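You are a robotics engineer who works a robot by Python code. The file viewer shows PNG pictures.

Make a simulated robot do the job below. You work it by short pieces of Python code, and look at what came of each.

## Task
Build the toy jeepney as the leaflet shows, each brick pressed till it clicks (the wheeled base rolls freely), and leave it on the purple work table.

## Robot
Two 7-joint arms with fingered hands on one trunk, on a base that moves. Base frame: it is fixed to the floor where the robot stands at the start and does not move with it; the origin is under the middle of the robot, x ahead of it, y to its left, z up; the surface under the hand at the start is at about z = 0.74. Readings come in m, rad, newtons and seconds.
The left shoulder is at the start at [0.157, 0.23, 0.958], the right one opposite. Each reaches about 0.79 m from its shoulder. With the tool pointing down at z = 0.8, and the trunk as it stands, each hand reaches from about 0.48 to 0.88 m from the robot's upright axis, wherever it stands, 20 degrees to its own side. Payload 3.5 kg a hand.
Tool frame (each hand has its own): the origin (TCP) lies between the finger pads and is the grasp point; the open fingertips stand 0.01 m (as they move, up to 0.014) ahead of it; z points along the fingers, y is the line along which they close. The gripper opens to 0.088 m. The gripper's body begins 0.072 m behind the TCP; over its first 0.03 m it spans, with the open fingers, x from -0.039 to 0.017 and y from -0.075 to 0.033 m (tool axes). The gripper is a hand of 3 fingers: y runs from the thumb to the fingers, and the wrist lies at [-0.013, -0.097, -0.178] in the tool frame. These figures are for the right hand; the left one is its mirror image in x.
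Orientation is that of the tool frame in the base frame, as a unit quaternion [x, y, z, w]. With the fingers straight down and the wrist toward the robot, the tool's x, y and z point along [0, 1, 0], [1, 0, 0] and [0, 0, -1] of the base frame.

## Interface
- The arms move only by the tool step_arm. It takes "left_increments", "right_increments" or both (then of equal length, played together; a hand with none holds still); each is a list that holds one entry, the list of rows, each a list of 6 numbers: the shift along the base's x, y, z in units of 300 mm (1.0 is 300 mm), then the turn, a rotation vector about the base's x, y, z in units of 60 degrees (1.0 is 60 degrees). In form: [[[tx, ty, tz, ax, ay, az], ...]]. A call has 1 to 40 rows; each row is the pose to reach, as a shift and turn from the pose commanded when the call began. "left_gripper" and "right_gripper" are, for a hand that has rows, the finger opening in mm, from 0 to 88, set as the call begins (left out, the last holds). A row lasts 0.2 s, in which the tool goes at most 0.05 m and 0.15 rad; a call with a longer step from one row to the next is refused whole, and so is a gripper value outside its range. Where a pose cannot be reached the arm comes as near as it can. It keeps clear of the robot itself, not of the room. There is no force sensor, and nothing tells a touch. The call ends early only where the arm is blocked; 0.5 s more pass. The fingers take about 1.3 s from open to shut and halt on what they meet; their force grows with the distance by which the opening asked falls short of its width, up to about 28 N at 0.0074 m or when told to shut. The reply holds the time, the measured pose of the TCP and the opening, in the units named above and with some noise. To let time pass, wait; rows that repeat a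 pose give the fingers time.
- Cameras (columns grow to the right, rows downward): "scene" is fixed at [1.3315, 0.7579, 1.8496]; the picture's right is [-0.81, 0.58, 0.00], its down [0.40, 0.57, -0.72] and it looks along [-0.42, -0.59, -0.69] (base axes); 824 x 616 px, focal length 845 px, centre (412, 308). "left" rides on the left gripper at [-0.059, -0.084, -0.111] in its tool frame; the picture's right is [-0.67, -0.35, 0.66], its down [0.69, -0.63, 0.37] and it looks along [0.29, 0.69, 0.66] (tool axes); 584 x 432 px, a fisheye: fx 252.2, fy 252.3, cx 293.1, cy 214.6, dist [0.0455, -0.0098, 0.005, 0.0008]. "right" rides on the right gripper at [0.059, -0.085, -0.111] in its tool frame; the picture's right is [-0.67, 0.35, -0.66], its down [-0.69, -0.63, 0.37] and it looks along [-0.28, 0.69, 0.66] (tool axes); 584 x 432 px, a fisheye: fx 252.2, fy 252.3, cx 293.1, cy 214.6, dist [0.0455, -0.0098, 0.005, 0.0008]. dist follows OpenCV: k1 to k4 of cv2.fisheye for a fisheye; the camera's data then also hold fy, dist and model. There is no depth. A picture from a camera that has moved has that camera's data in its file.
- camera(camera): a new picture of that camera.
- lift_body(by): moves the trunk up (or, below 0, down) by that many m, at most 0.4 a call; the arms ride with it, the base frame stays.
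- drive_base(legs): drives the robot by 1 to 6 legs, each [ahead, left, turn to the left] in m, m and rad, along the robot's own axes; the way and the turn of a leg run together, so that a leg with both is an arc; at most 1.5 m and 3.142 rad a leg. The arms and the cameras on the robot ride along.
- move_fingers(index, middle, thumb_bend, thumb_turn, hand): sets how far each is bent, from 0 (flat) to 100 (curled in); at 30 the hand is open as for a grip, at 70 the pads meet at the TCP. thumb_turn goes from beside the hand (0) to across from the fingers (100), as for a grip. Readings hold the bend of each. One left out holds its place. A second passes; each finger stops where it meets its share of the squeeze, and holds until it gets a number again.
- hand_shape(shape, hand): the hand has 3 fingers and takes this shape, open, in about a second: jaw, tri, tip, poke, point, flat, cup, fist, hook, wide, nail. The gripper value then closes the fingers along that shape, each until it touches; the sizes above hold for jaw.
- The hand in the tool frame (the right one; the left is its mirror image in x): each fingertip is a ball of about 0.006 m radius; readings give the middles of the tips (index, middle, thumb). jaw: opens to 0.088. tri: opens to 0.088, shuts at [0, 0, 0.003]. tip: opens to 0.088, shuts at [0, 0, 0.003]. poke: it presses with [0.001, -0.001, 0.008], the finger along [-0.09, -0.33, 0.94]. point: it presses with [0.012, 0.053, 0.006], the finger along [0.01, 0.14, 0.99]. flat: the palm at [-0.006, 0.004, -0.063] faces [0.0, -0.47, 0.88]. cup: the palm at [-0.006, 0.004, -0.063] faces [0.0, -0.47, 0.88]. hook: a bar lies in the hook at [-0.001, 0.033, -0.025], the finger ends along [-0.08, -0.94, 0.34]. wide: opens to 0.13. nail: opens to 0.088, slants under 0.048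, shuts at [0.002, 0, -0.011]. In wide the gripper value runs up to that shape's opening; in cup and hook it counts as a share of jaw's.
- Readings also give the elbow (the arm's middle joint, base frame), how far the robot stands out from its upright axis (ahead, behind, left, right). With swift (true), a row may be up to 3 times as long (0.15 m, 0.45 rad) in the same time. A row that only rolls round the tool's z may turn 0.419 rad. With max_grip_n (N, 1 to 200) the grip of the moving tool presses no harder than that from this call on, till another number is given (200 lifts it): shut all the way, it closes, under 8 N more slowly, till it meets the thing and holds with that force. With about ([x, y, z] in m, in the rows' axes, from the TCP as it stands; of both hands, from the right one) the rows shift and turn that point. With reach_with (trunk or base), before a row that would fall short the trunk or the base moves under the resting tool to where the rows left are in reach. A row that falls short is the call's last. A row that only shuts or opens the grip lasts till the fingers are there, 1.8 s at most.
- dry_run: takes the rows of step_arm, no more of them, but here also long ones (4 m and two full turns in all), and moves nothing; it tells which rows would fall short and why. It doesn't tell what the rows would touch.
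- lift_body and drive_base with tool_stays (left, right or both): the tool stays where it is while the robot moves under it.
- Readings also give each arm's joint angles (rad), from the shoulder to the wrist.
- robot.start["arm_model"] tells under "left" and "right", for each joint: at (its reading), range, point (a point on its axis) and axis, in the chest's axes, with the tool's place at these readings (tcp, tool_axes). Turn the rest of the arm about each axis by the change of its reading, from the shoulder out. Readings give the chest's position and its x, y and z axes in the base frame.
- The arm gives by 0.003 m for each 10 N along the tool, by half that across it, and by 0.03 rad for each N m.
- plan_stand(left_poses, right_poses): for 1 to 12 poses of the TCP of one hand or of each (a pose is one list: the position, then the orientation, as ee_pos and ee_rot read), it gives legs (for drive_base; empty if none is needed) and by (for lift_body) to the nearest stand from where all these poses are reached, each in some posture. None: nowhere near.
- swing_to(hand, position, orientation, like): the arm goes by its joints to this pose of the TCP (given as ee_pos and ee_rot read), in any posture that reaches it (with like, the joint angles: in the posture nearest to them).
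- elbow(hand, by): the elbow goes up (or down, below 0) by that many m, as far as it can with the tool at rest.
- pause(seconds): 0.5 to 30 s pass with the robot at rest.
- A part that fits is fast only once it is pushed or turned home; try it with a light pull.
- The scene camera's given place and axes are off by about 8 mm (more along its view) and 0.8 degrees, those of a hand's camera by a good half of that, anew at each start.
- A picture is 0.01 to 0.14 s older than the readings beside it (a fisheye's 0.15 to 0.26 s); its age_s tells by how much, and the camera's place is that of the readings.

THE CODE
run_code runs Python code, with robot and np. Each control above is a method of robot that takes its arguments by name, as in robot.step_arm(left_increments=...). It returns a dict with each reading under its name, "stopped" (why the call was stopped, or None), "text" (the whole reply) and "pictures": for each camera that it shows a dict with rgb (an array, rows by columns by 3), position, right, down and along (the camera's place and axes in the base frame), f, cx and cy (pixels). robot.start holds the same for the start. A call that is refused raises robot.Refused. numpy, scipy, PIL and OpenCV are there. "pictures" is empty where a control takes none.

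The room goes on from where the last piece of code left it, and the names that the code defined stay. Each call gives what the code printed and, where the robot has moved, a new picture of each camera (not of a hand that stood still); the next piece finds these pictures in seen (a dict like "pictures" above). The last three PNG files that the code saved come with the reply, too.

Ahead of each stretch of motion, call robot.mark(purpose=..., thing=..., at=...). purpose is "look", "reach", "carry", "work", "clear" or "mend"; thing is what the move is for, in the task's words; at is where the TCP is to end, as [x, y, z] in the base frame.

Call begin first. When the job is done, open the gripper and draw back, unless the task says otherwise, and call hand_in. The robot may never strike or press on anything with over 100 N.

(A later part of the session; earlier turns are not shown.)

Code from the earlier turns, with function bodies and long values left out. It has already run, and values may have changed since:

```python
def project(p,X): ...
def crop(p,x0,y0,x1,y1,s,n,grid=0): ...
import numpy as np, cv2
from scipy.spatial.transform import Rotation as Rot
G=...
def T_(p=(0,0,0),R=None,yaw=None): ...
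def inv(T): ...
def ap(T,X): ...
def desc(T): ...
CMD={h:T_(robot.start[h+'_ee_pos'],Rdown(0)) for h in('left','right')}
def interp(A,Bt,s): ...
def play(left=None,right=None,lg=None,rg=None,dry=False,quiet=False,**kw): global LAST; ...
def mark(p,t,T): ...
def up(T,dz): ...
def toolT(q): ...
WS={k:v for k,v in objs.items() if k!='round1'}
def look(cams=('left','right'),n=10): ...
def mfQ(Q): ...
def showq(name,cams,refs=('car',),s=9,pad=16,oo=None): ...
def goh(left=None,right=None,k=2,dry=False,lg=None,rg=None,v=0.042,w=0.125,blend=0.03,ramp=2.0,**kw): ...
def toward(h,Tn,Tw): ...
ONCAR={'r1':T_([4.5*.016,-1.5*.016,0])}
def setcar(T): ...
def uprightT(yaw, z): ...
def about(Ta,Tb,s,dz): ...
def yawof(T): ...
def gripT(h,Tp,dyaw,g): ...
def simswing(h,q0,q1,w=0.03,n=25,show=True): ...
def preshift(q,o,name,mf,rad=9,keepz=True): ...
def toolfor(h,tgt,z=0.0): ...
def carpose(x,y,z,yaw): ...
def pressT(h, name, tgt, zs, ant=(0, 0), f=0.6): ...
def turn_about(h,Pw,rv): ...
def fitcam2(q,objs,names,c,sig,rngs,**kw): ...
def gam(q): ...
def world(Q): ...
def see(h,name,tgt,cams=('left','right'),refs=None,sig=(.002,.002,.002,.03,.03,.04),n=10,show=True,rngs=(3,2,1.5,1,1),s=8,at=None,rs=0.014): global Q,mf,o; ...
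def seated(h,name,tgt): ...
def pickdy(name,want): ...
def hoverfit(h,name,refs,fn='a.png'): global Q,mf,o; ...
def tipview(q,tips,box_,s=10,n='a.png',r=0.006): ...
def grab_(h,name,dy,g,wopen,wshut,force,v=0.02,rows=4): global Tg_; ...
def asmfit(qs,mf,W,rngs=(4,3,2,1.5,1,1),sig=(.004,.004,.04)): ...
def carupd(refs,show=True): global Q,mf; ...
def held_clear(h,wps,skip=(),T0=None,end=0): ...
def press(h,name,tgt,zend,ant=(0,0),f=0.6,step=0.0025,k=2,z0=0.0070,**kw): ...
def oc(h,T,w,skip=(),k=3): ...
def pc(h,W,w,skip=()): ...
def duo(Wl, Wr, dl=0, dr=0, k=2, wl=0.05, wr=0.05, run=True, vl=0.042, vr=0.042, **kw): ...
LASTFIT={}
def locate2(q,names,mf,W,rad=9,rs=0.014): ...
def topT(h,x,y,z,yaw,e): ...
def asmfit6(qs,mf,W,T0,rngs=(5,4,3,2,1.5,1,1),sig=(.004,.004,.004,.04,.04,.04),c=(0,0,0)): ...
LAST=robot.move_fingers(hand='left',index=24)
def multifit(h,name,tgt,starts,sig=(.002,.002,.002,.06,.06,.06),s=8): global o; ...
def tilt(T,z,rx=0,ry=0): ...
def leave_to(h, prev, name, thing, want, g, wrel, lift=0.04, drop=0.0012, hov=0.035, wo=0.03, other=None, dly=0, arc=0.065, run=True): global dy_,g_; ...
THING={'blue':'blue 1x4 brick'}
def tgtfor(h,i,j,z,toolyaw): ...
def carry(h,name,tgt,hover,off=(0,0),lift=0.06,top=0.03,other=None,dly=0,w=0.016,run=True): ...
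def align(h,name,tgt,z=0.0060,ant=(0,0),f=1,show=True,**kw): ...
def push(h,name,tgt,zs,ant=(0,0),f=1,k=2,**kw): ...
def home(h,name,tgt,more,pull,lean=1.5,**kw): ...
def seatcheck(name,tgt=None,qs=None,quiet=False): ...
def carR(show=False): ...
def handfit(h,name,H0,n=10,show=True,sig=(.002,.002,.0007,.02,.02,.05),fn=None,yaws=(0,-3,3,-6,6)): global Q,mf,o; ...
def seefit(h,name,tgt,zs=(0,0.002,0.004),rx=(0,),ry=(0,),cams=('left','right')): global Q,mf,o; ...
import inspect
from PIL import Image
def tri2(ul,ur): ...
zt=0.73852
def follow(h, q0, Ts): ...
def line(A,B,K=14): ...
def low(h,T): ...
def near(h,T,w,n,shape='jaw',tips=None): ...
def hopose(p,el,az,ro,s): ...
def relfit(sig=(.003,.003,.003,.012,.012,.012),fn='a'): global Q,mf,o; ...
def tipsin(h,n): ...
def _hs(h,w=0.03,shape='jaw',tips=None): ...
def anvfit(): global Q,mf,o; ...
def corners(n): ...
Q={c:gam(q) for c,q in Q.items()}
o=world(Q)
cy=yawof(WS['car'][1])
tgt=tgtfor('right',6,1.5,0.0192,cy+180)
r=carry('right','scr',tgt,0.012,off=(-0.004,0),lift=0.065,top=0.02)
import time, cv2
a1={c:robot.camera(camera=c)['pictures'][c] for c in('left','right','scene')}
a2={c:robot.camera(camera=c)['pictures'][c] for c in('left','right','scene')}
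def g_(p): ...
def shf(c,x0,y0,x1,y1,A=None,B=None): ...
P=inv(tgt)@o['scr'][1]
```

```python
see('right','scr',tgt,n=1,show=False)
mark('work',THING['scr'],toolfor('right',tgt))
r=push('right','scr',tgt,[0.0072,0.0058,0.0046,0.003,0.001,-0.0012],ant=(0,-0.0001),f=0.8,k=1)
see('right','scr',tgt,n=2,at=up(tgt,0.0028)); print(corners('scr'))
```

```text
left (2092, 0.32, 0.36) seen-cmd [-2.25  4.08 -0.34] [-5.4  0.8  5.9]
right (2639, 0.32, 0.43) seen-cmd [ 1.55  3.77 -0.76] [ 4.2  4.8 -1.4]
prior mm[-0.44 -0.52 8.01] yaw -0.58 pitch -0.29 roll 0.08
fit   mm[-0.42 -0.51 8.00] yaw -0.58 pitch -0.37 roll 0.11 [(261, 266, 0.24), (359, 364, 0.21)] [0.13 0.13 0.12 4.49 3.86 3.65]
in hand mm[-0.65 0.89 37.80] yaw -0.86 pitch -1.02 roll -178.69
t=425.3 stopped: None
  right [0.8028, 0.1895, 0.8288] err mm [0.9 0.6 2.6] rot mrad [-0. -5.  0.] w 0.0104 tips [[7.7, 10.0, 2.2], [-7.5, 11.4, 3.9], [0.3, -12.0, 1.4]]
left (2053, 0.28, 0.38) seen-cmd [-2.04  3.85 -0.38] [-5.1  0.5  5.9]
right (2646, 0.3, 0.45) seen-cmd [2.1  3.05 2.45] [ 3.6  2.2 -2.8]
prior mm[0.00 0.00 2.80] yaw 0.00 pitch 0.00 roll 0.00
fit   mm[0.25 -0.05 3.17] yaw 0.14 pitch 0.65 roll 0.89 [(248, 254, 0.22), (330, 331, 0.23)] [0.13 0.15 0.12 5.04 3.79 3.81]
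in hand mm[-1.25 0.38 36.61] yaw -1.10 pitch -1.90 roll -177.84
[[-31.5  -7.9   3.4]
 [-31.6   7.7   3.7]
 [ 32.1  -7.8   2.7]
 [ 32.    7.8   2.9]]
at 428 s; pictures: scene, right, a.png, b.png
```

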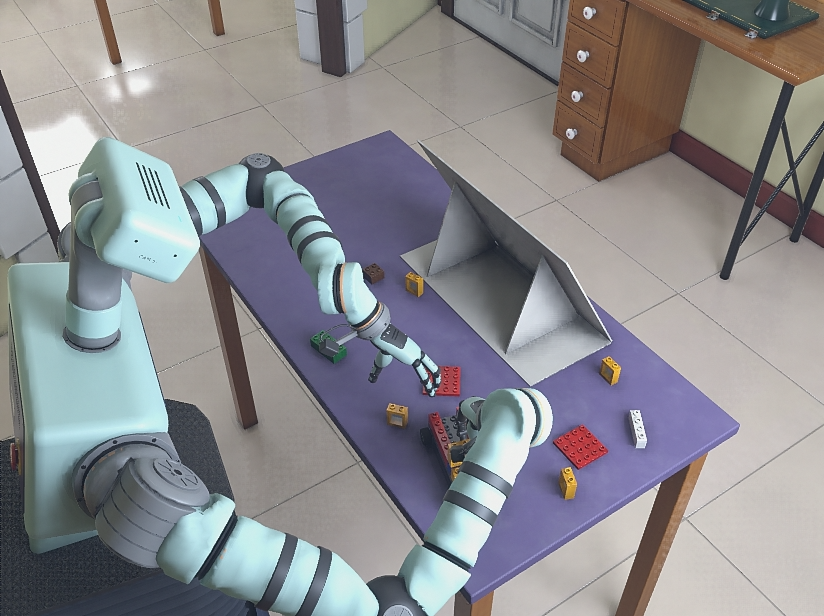

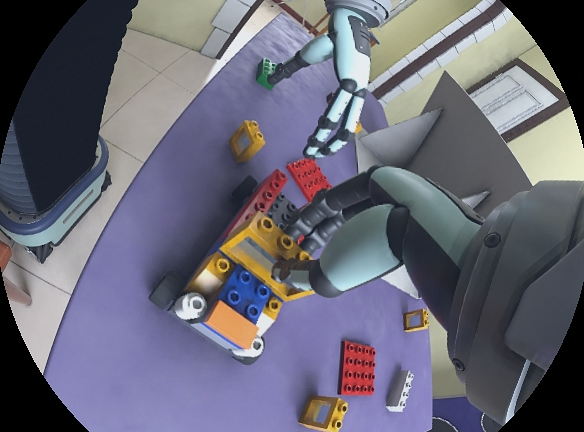

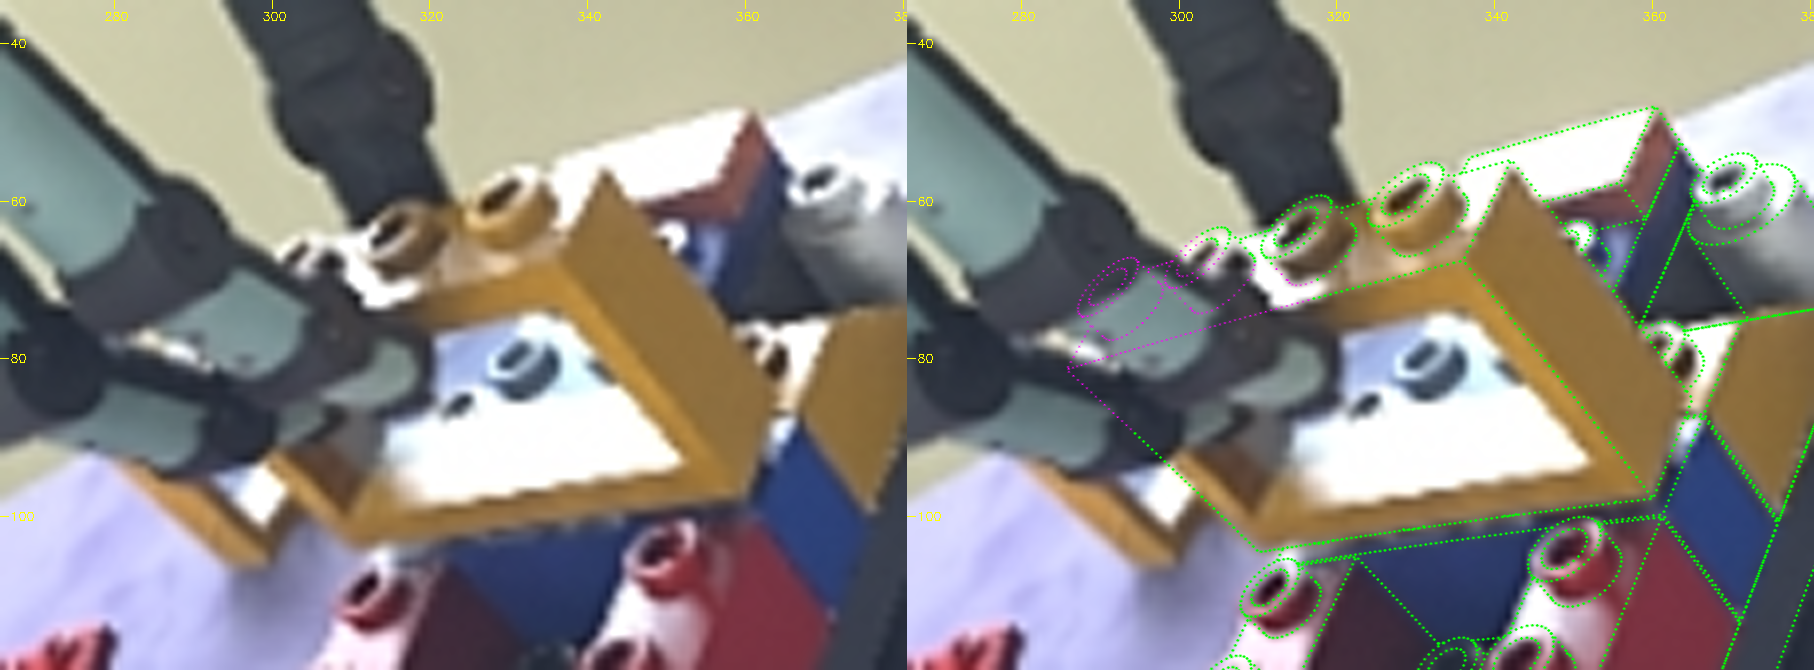

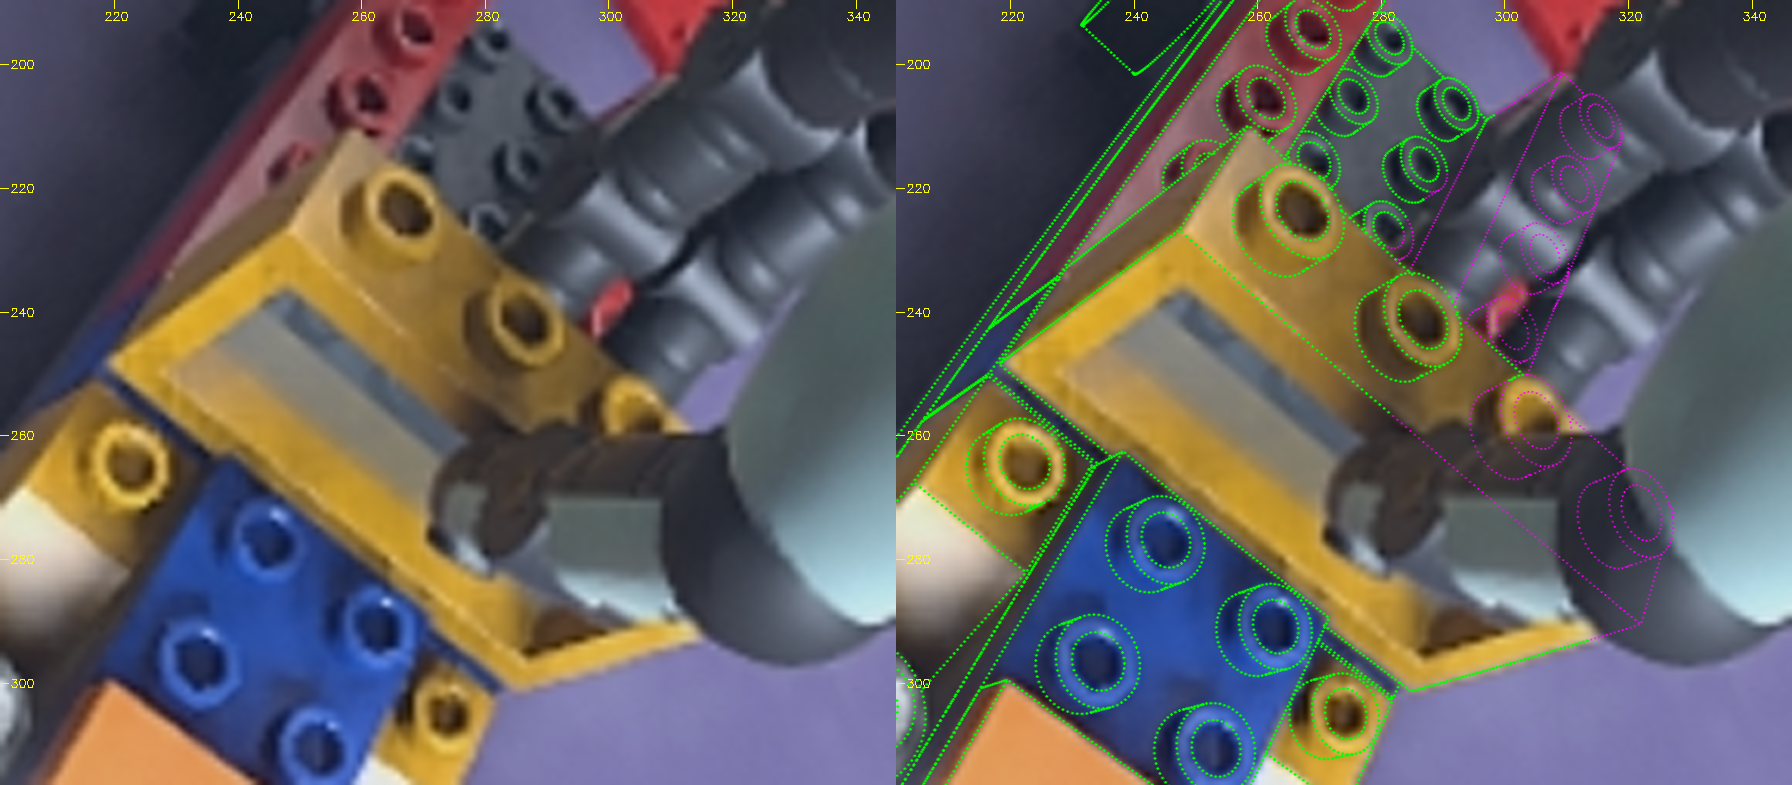

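```python
home_src=inspect.getsource(home).replace("rs=0.02,","rs=0.02,n=3,"); exec(home_src)
home('right','scr',tgt,0.008,0.0093,lean=1.0); print(corners('scr')); seatcheck('scr',tgt)
```

```text
t=431.3 stopped: None
  right [0.8007, 0.1898, 0.8181] err mm [-1.   0.2 -0.1] rot mrad [-0.  2. -0.] w 0.0087 tips [[5.7, 5.5, 2.6], [-7.4, 5.8, 0.6], [0.7, -4.9, 0.3]]
left (1325, 0.71, 0.08) seen-cmd [-6.57 -4.43 -7.  ] [  0.5  -6.  -15.9]
right (1936, 0.68, 0.11) seen-cmd [ 8.44  0.76 -1.73] [-2.3  4.5 -3.4]
prior mm[0.00 0.00 0.00] yaw 0.00 pitch 0.00 roll 0.00
fit   mm[0.16 -0.34 0.15] yaw -0.22 pitch 0.32 roll 0.75 [(161, 208, 0.46), (175, 289, 0.48)] [0.19 0.26 0.22 8.23 6.47 6.96]
in hand mm[-8.07 0.48 36.61] yaw -0.77 pitch -1.55 roll -177.62
[[-31.7  -8.    0.2]
 [-31.6   7.6   0.4]
 [ 31.9  -8.3  -0.1]
 [ 32.    7.3   0.1]]
scr gap mm (rear-near, rear-far, front-near, front-far) [-0.18  0.28  0.11  0.57] [(163, 209, 0.54), (175, 288, 0.55)] sd 0.2
at 436 s; pictures: scene, right, a.png, b.png
```

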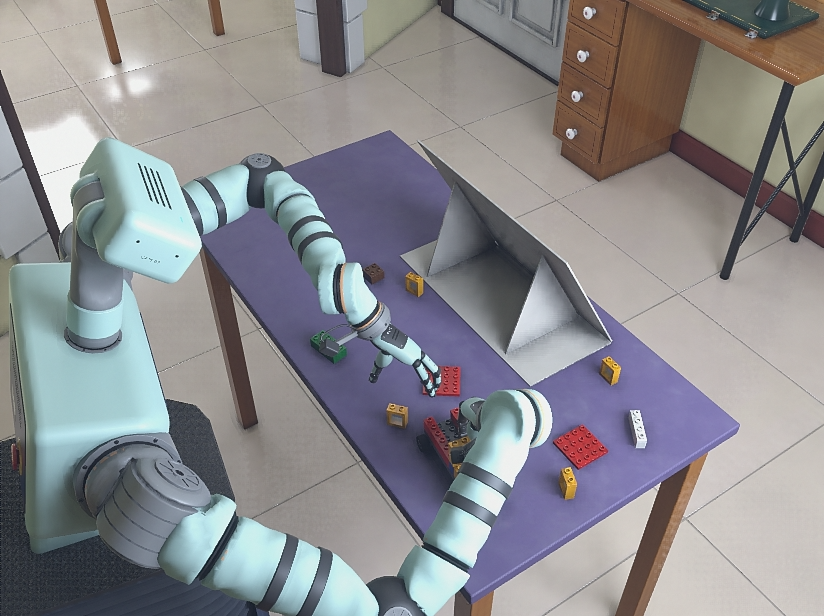

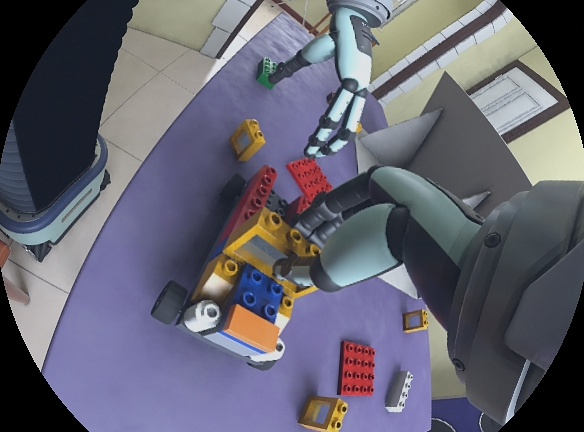

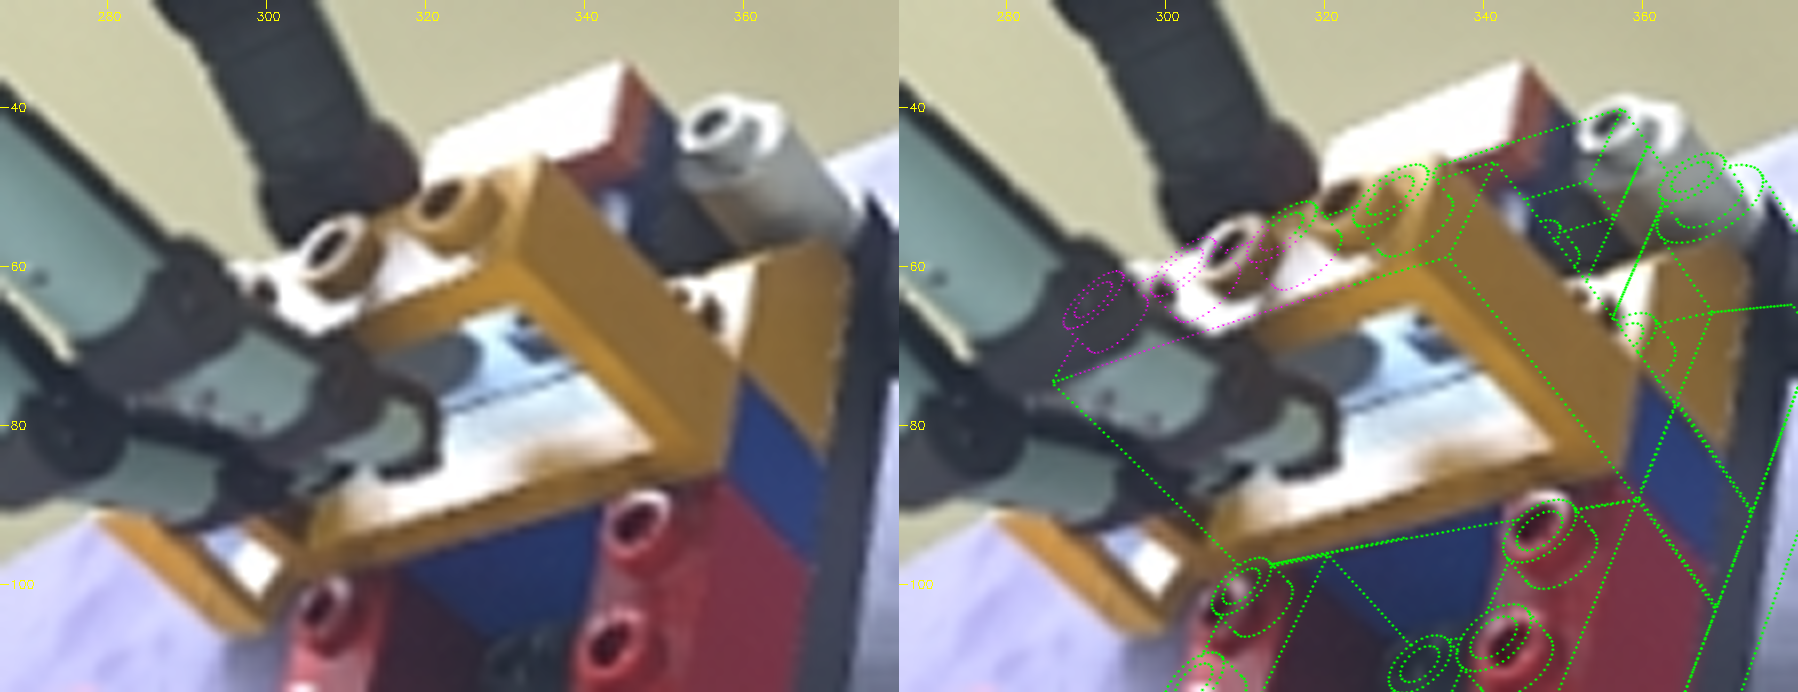

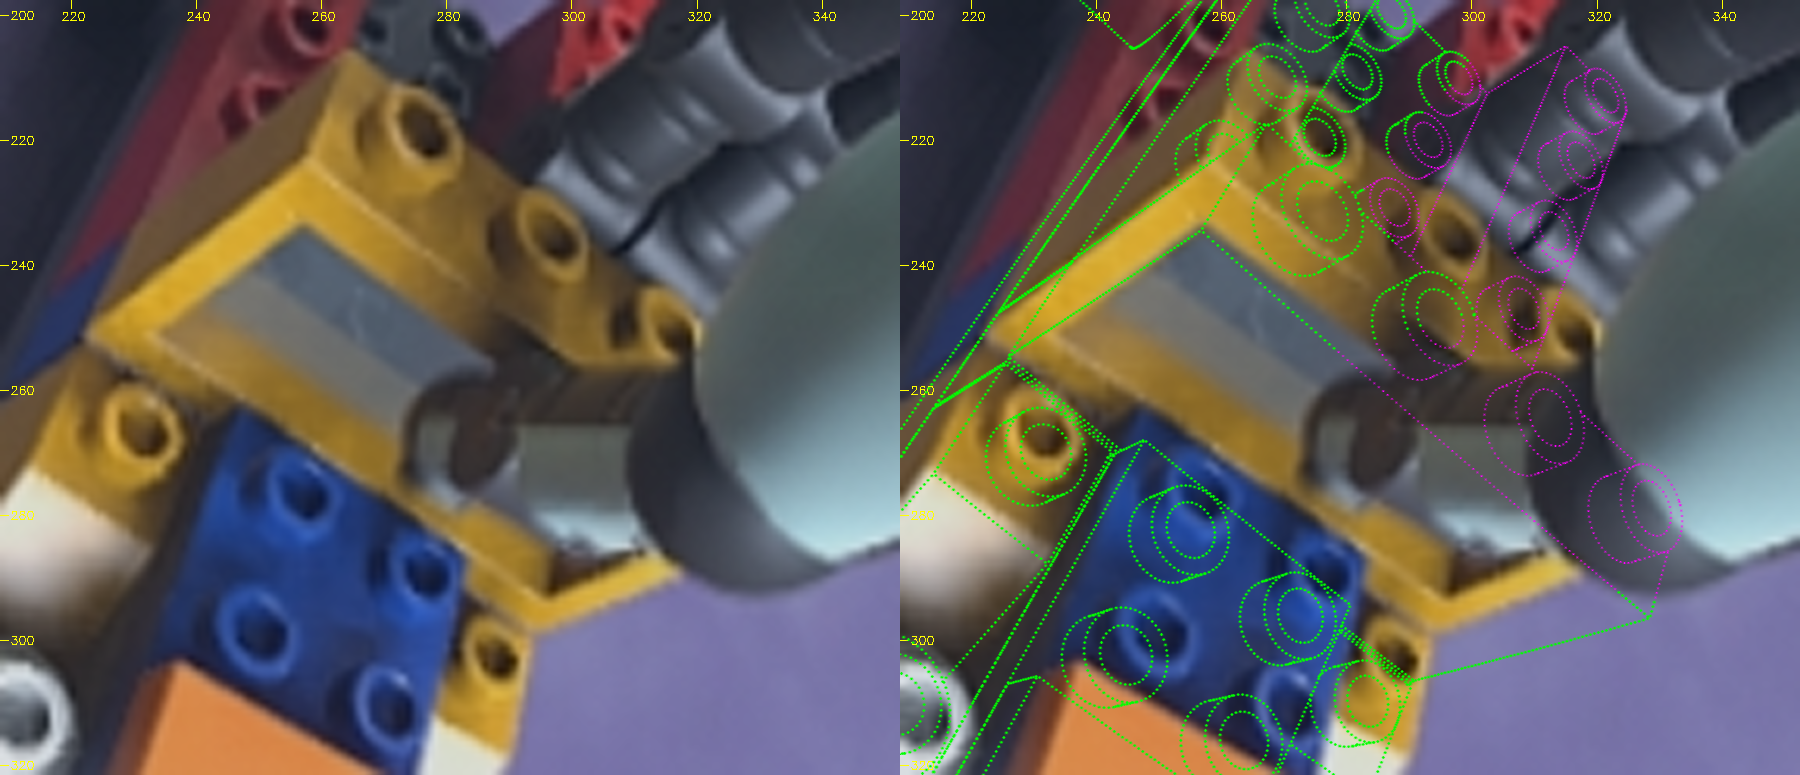

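```python
seated('right','scr',tgt); car0=WS['car'][1].copy()
Q,mf=look(('left','right'),2); Q={c:gam(q) for c,q in Q.items()}; W_=world(Q); LASTFIT.clear()
for c,refs in(('left',['winA','winC','roofB','roofA']),('right',['winA','winC','roofB','white','winD'])):
    Q[c]=locate2(Q[c],refs,mf,{k:v for k,v in W_.items()},rs=0.006); print(c,Q[c]['fit'],((toolT(Q[c])[:3,3]-CMD[c][:3,3])*1000).round(2))
mf=mfQ(Q); crop(Q['left'],260,20,430,240,5,'a.png'); crop(Q['right'],140,150,340,380,5,'b.png')
```

```text
left (1049, 0.4, 0.36) [-0.28  1.76  1.14]
right (1435, 0.27, 0.33) [ 2.97  1.59 -0.16]
at 440 s; pictures: a.png, b.png
```

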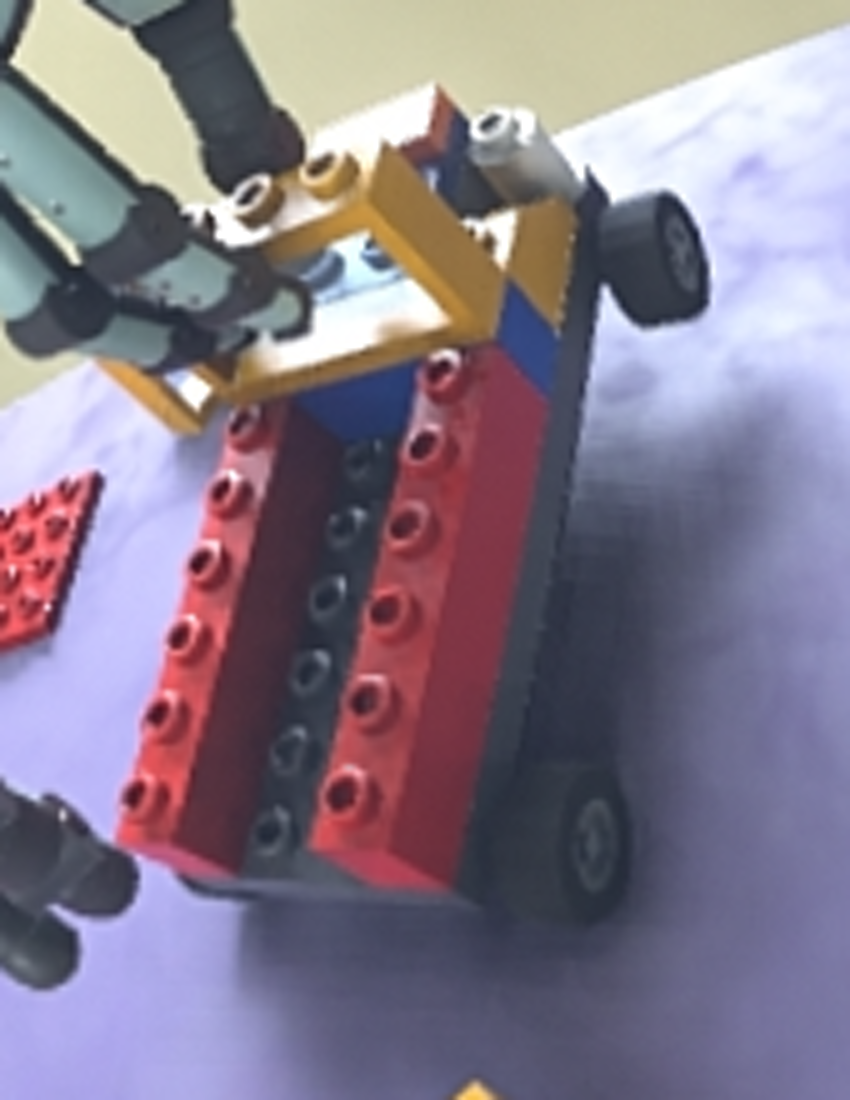

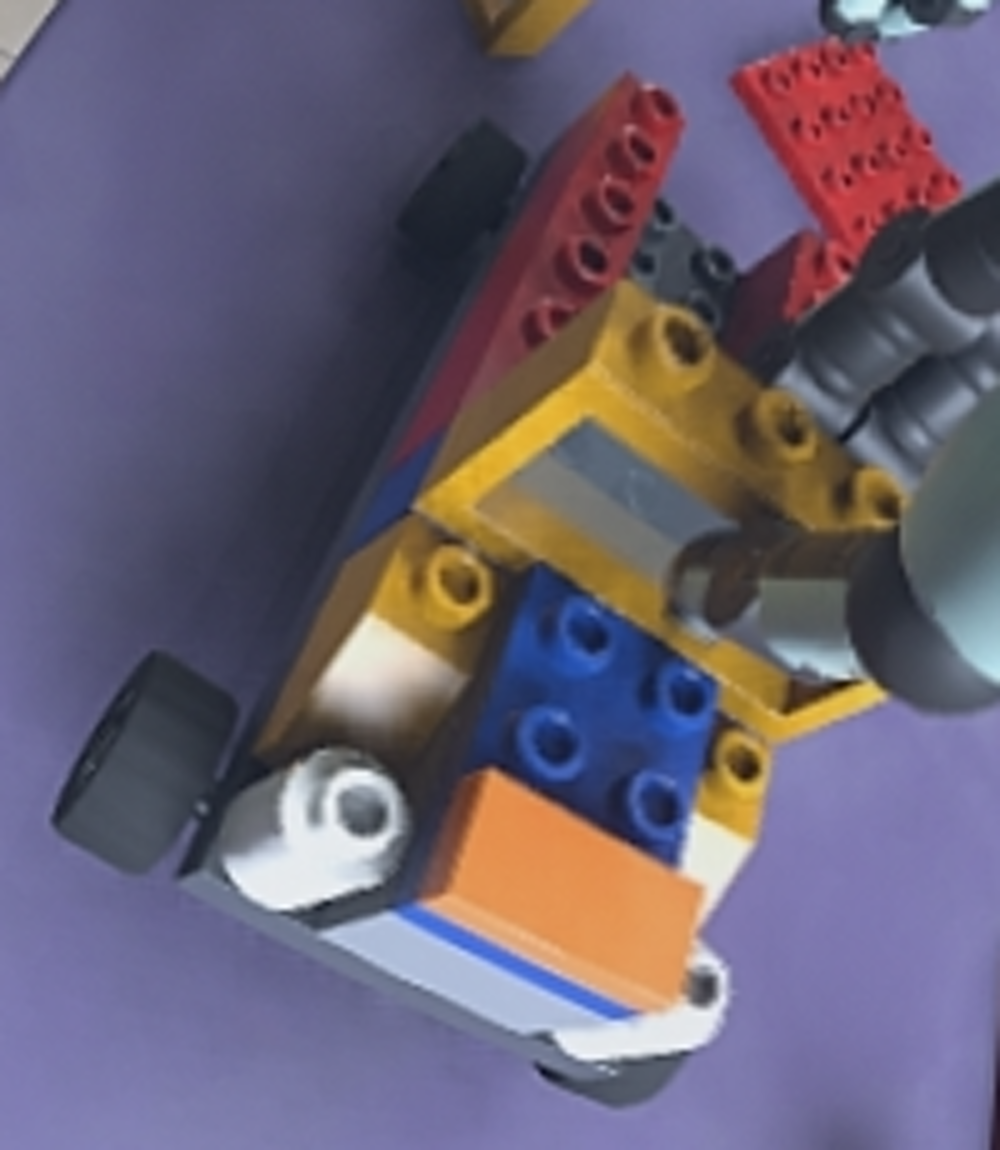

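```python
from scipy.optimize import least_squares
def cs(i,j,z): return [(i-4.5)*.016,(j-1.5)*.016,z]
obsL=[(cs(0,0,.0238),(343,795)),(cs(0,3,.0238),(138,797)),(cs(5,0,.0238),(441,368)),(cs(9,0,.0238),(490,123)),(cs(6,0,.0622),(319,171)),(cs(5,3,.0238),(243,424))]
obsR=[(cs(0,0,.0238),(657,100)),(cs(9,0,.0238),(362,808)),(cs(6,0,.0622),(683,342)),(cs(7,0,.0238),(460,583)),(cs(9,3,.0238),(706,986)),(cs(7,3,.0238),(743,760))]
def TT(v): return car0@T_(v[:3],Rot.from_rotvec(v[3:]).as_matrix())
def rs_(v): return np.r_[(project(Q['left'],ap(TT(v),[p for p,_ in obsL]))-(np.array([u for _,u in obsL])/5+[260,20])).ravel(),(project(Q['right'],ap(TT(v),[p for p,_ in obsR]))-(np.array([u for _,u in obsR])/5+[140,150])).ravel()]
s_=least_squares(rs_,np.zeros(6)); print(np.abs(s_.fun).max().round(2),desc(inv(car0)@TT(s_.x)))
T6,sc,W6=asmfit6(list(Q.values()),mf,world(Q),TT(s_.x),rngs=(2,1.5,1,1)); print(round(sc,2),desc(inv(car0)@T6))
def wheels(T):
    out=[]
    for x in(-1,1):
        for y in(-1,1):
            out.append(min(ap(T,[[x*G['WX'],y*yy,G['WR']-G['DECK']]])[0,2] for yy in(G['WY0'],G['WY1']))-G['WR']-zt)
    return (np.array(out)*1000).round(1)
print('wheel heights (rear-near, rear-far, front-near, front-far)',wheels(T6))
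print('tips in screen',(ap(inv(T6@ONCAR['scr'])@toolT(Q['right']),np.array(LAST['right_fingertips']))*1000).round(1))
setcar(T6); o=world(Q); seatcheck('scr'); showq('scr',('left','right'),['car']+list(ONCAR),s=6,pad=30)
```

```text
0.83 mm[4.89 -3.93 9.13] yaw 6.63 pitch -7.25 roll 0.14
0.72 mm[4.32 -4.21 9.94] yaw 6.48 pitch -6.66 roll 0.20
wheel heights (rear-near, rear-far, front-near, front-far) [ 2.2  2.4 17.5 17.7]
tips in screen [[ 6.3 -8.2 24.6]
 [-8.3 -4.3 24.8]
 [ 1.2  9.1 22.9]]
scr gap mm (rear-near, rear-far, front-near, front-far) [0.17 0.51 0.01 0.35] [(247, 257, 0.59), (321, 335, 0.31)] sd 0.13
at 440 s; pictures: a.png, b.png
```

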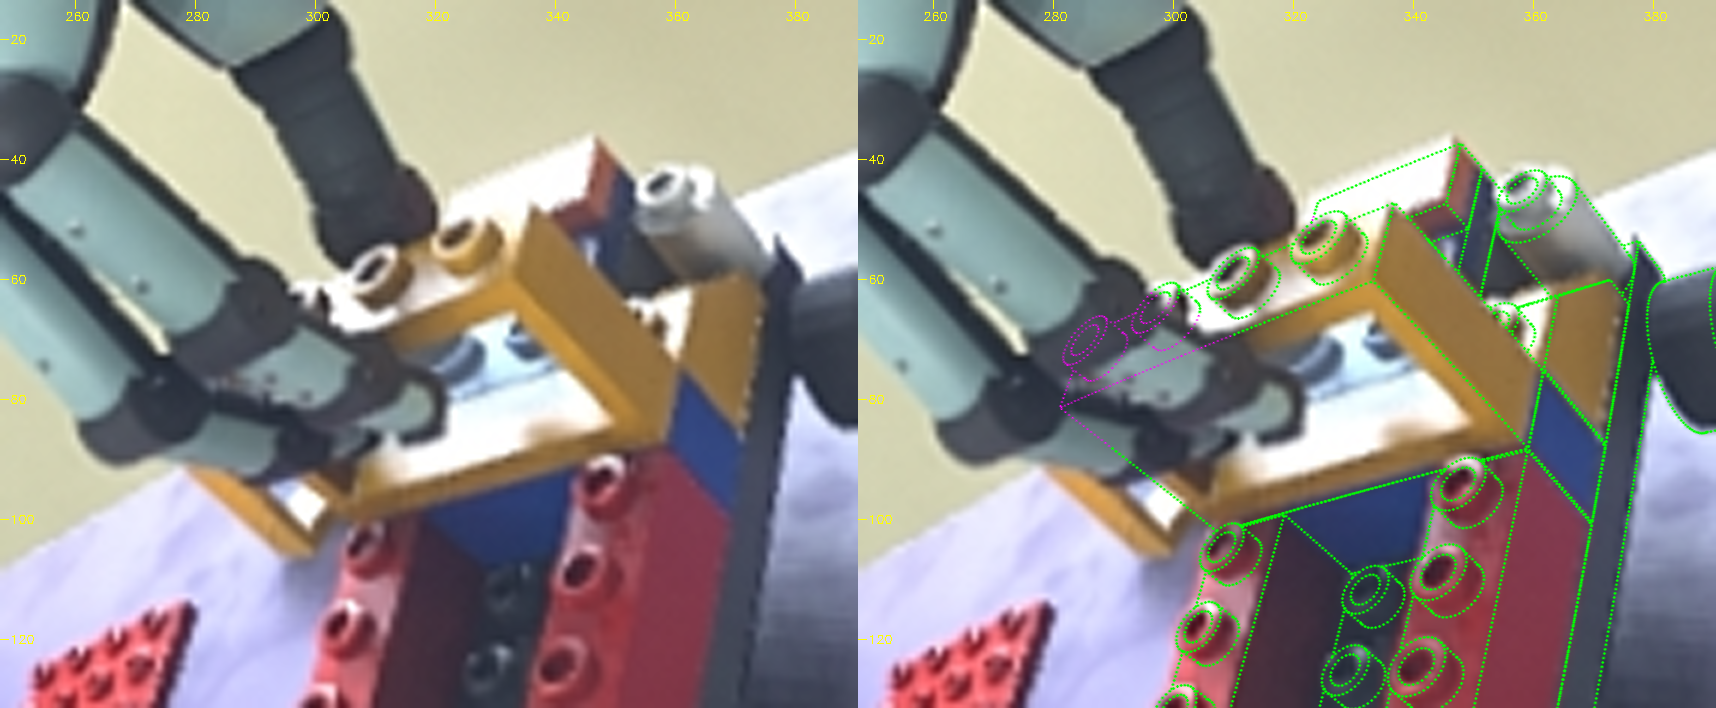

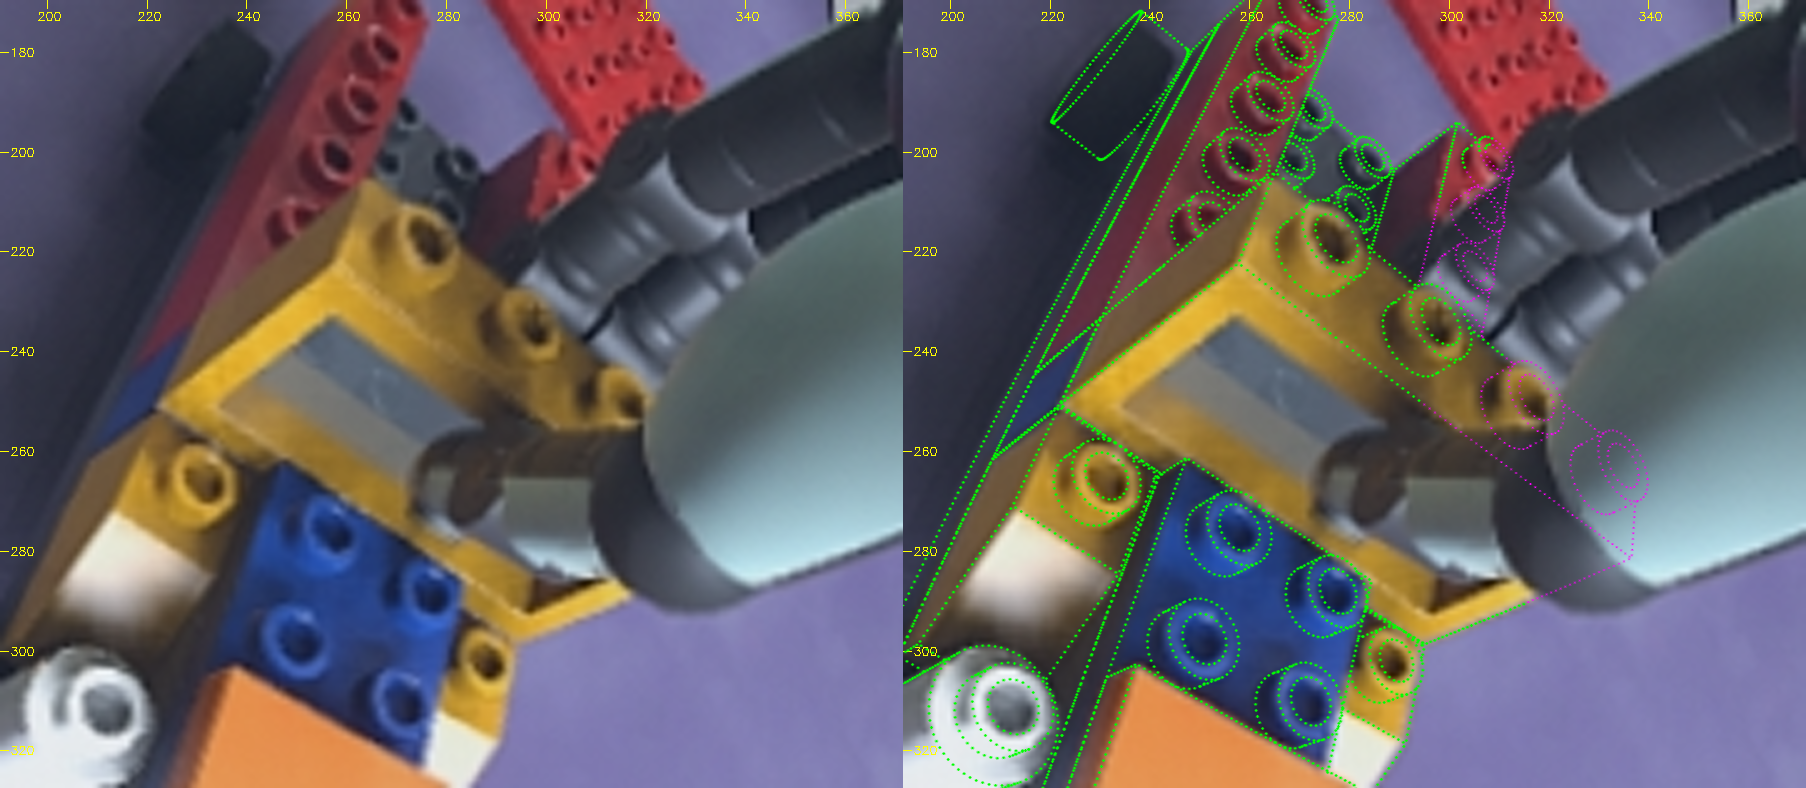

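```python
Tlev=T_([*T6[:2,3],car0[2,3]],yaw=yawof(T6)); Pw=ap(T6,[[0.024,0,0.045]])[0]; Pl=ap(Tlev,[[0.024,0,0.045]])[0]; dz=Pl[2]-Pw[2]; print(dz)
rv=Rot.from_matrix(Tlev[:3,:3]@T6[:3,:3].T).as_rotvec(); rv[2]=0
A=CMD['right']; B=up(turn_about('right',Pw,rv*0.5),dz-0.0005)
mark('mend','toy jeepney',B)
r=play(right=[interp(A,B,s) for s in(0.2,0.5,0.75,0.92,1,1)])
r=play(right=[B,B],rg=36)
T_l=T_([*(T6[:2,3]+(Pw-Pl)[:2]),car0[2,3]],yaw=yawof(T6)); setcar(T_l)
carupd({'left':['winA','winC','roofB','roofA'],'right':['winA','winC','roofB','white','winD']})
```

```text
-0.012418050014778248
t=441.7 stopped: None
  right [0.8022, 0.1905, 0.8159] err mm [0.3 1.6 1.4] rot mrad [ 2. -5. -1.] w 0.0039 tips [[7.0, 7.5, 3.9], [-7.0, 7.8, 3.2], [0.6, -8.9, 2.9]]
t=443.4 stopped: None
  right [0.8022, 0.1905, 0.816] err mm [0.3 1.6 1.5] rot mrad [ 2. -5. -1.] w 0.0331 tips [[8.5, 23.0, 4.8], [-6.8, 23.8, 4.6], [0.1, -24.8, 2.5]]
left (1008, 0.39, 0.36) seen-cmd [-0.56  1.64  0.4 ]
right (1425, 0.28, 0.32) seen-cmd [3.18 2.29 0.16]
car moved mm[-0.73 0.34 0.00] yaw -0.14 pitch 0.00 roll 0.00 [0.03 0.03 0.59]
mm[798.94 165.24 769.66] yaw 77.18 pitch 0.00 roll 0.00
at 454 s; pictures: scene, right, c.png
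```

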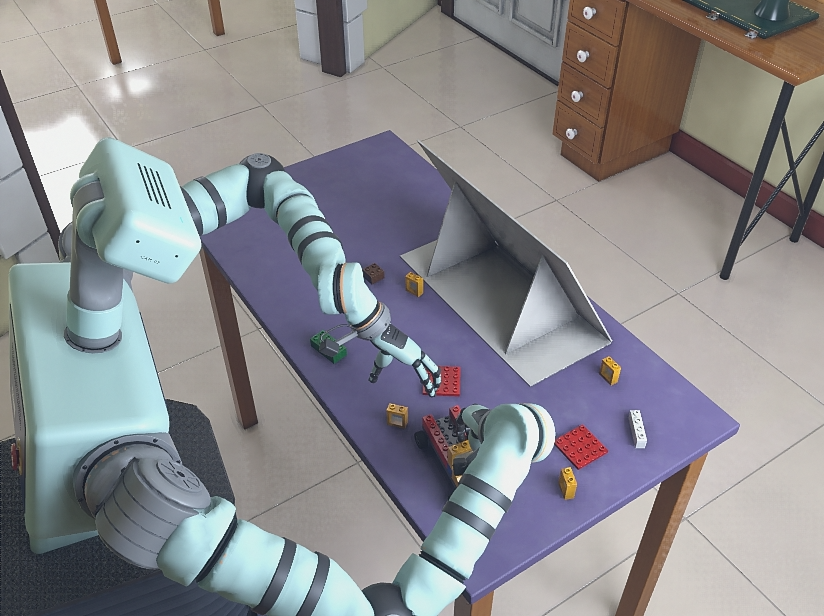

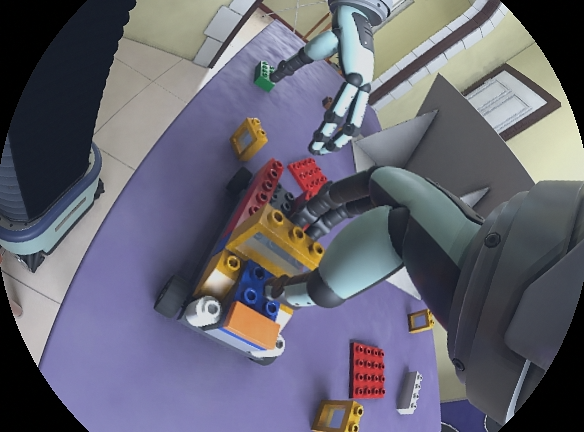

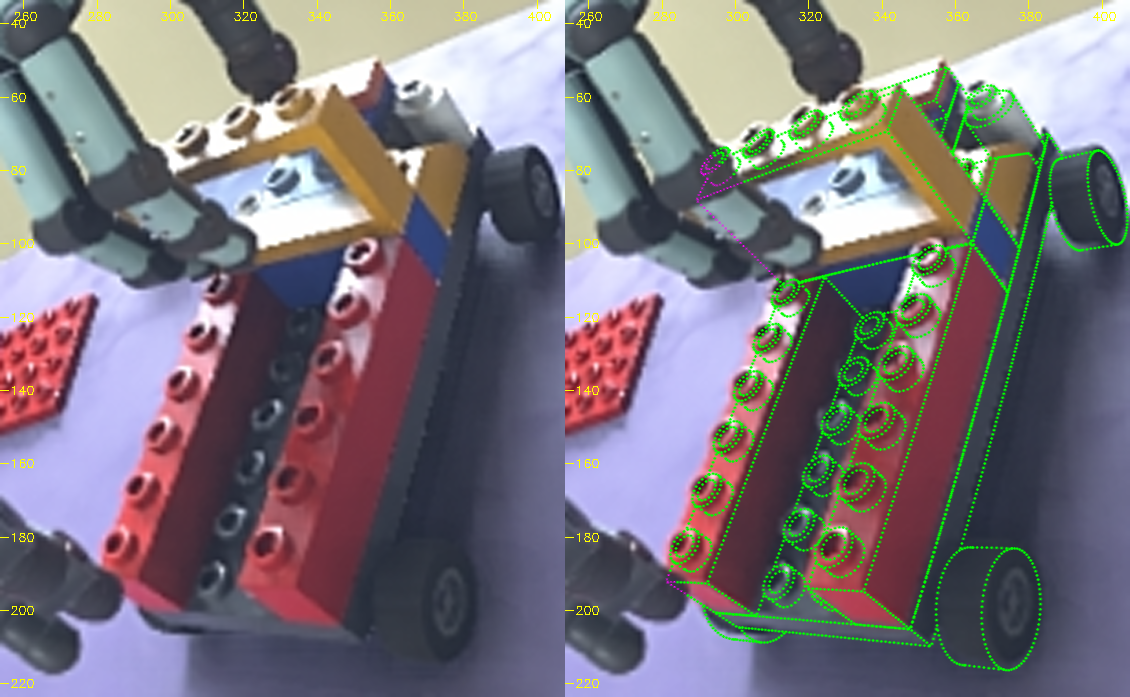

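```python
W_=world(Q)
for c in Q: Q[c]=locate2(Q[c],['car']+[n for n in ONCAR if n not in('scr','tile')],mf,W_); print(c,Q[c]['fit'])
mf=mfQ(Q)
for n in('scr','tile','bplate'): seatcheck(n)
F=[{c:robot.camera(camera=c)['pictures'][c] for c in('left','right')} for _ in range(4)]
for k in(1,2,3):
    a1,a2=F[0],F[k]
    print('tile',shf('right',225,298,282,350),'round',shf('right',185,295,225,332),'scr',shf('right',225,205,285,255),'r fingers',shf('right',290,180,360,232),'l fingers',shf('left',235,170,292,220),'l thumb',shf('left',290,295,350,345),'wheel',shf('left',350,178,390,218))
```

```text
left (2060, 0.29, 0.38)
right (2527, 0.32, 0.41)
scr gap mm (rear-near, rear-far, front-near, front-far) [-0.01  0.51 -0.11  0.41] [(278, 281, 0.25), (328, 338, 0.34)] sd 0.1
tile gap mm (rear-near, rear-far, front-near, front-far) [-0.25 -0.29  0.16  0.12] [(40, 40, 0.28), (176, 177, 0.21)] sd 0.18
bplate gap mm (rear-near, rear-far, front-near, front-far) [ 0.23  0.17 -0.16 -0.22] [(31, 31, 0.33), (399, 422, 0.34)] sd 0.18
tile [-0.03  0.01] round [-0.01  0.01] scr [-0.01  0.03] r fingers [-0.02  0.02] l fingers [-0. -0.] l thumb [-0.   -0.01] wheel [0.03 0.02]
tile [0.   0.03] round [-0.    0.02] scr [-0.01  0.02] r fingers [-0.02  0.  ] l fingers [0.01 0.  ] l thumb [-0.   -0.01] wheel [-0.01  0.02]
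tile [0.01 0.01] round [-0.03  0.03] scr [-0.01 -0.  ] r fingers [-0.  0.] l fingers [0.01 0.  ] l thumb [-0. -0.] wheel [ 0.04 -0.02]
at 459 s; pictures: none, as the robot has not moved
```

```python
cy=yawof(WS['car'][1]); tgt=WS['scr'][1]
Tg=gripT('right',tgt,pickdy('scr',cy+180),(-0.009,0,0.0400))@T_([0,0.001,0]); Tc=toward('right',toolT(Q['right']),Tg)
print(desc(inv(CMD['right'])@Tc))
mark('work',THING['scr'],Tg)
goh(right=[Tc],v=0.008,w=0.05,k=0,quiet=True)
play(right=[Tc]*3,rg=6,max_grip_n=24,quiet=True)
r=play(right=[up(Tc,-z) for z in(0.003,0.0065,0.0095,0.0105,0.0105)])
r=play(right=[up(Tc,-z) for z in(0.006,0.002)],quiet=True)
r=play(right=[up(Tc,-0.002)]*2,rg=32,quiet=True)
see(None,'scr',tgt,n=3,at=tgt,show=False); seatcheck('scr',tgt)
```

```text
mm[-8.50 3.67 -14.69] yaw -7.06 pitch -1.10 roll 4.69
t=464.3 stopped: None
  right [0.7928, 0.1874, 0.8273] err mm [ 0.2 -2.3  8.7] rot mrad [-7.  5. -4.] w 0.0126 tips [[6.2, 10.3, 2.8], [-6.8, 11.9, 1.8], [-0.1, -11.2, 1.4]]
left (2431, 0.3, 0.37) seen-cmd [-0.76  3.56 -0.51] [-4.4 -0.5  5.1]
right (3286, 0.32, 0.41) seen-cmd [ 3.7   3.05 -0.59] [-0.6  5.9 -3. ]
prior mm[0.00 0.00 0.00] yaw 0.00 pitch 0.00 roll 0.00
fit   mm[0.16 -0.07 0.06] yaw -0.02 pitch -0.04 roll -0.25 [(303, 310, 0.25), (369, 384, 0.24)] [0.13 0.22 0.1  5.59 3.65 4.47]
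scr gap mm (rear-near, rear-far, front-near, front-far) [ 0.03  0.19 -0.01  0.14] [(302, 309, 0.26), (368, 384, 0.27)] sd 0.1
at 471 s; pictures: scene, right
```

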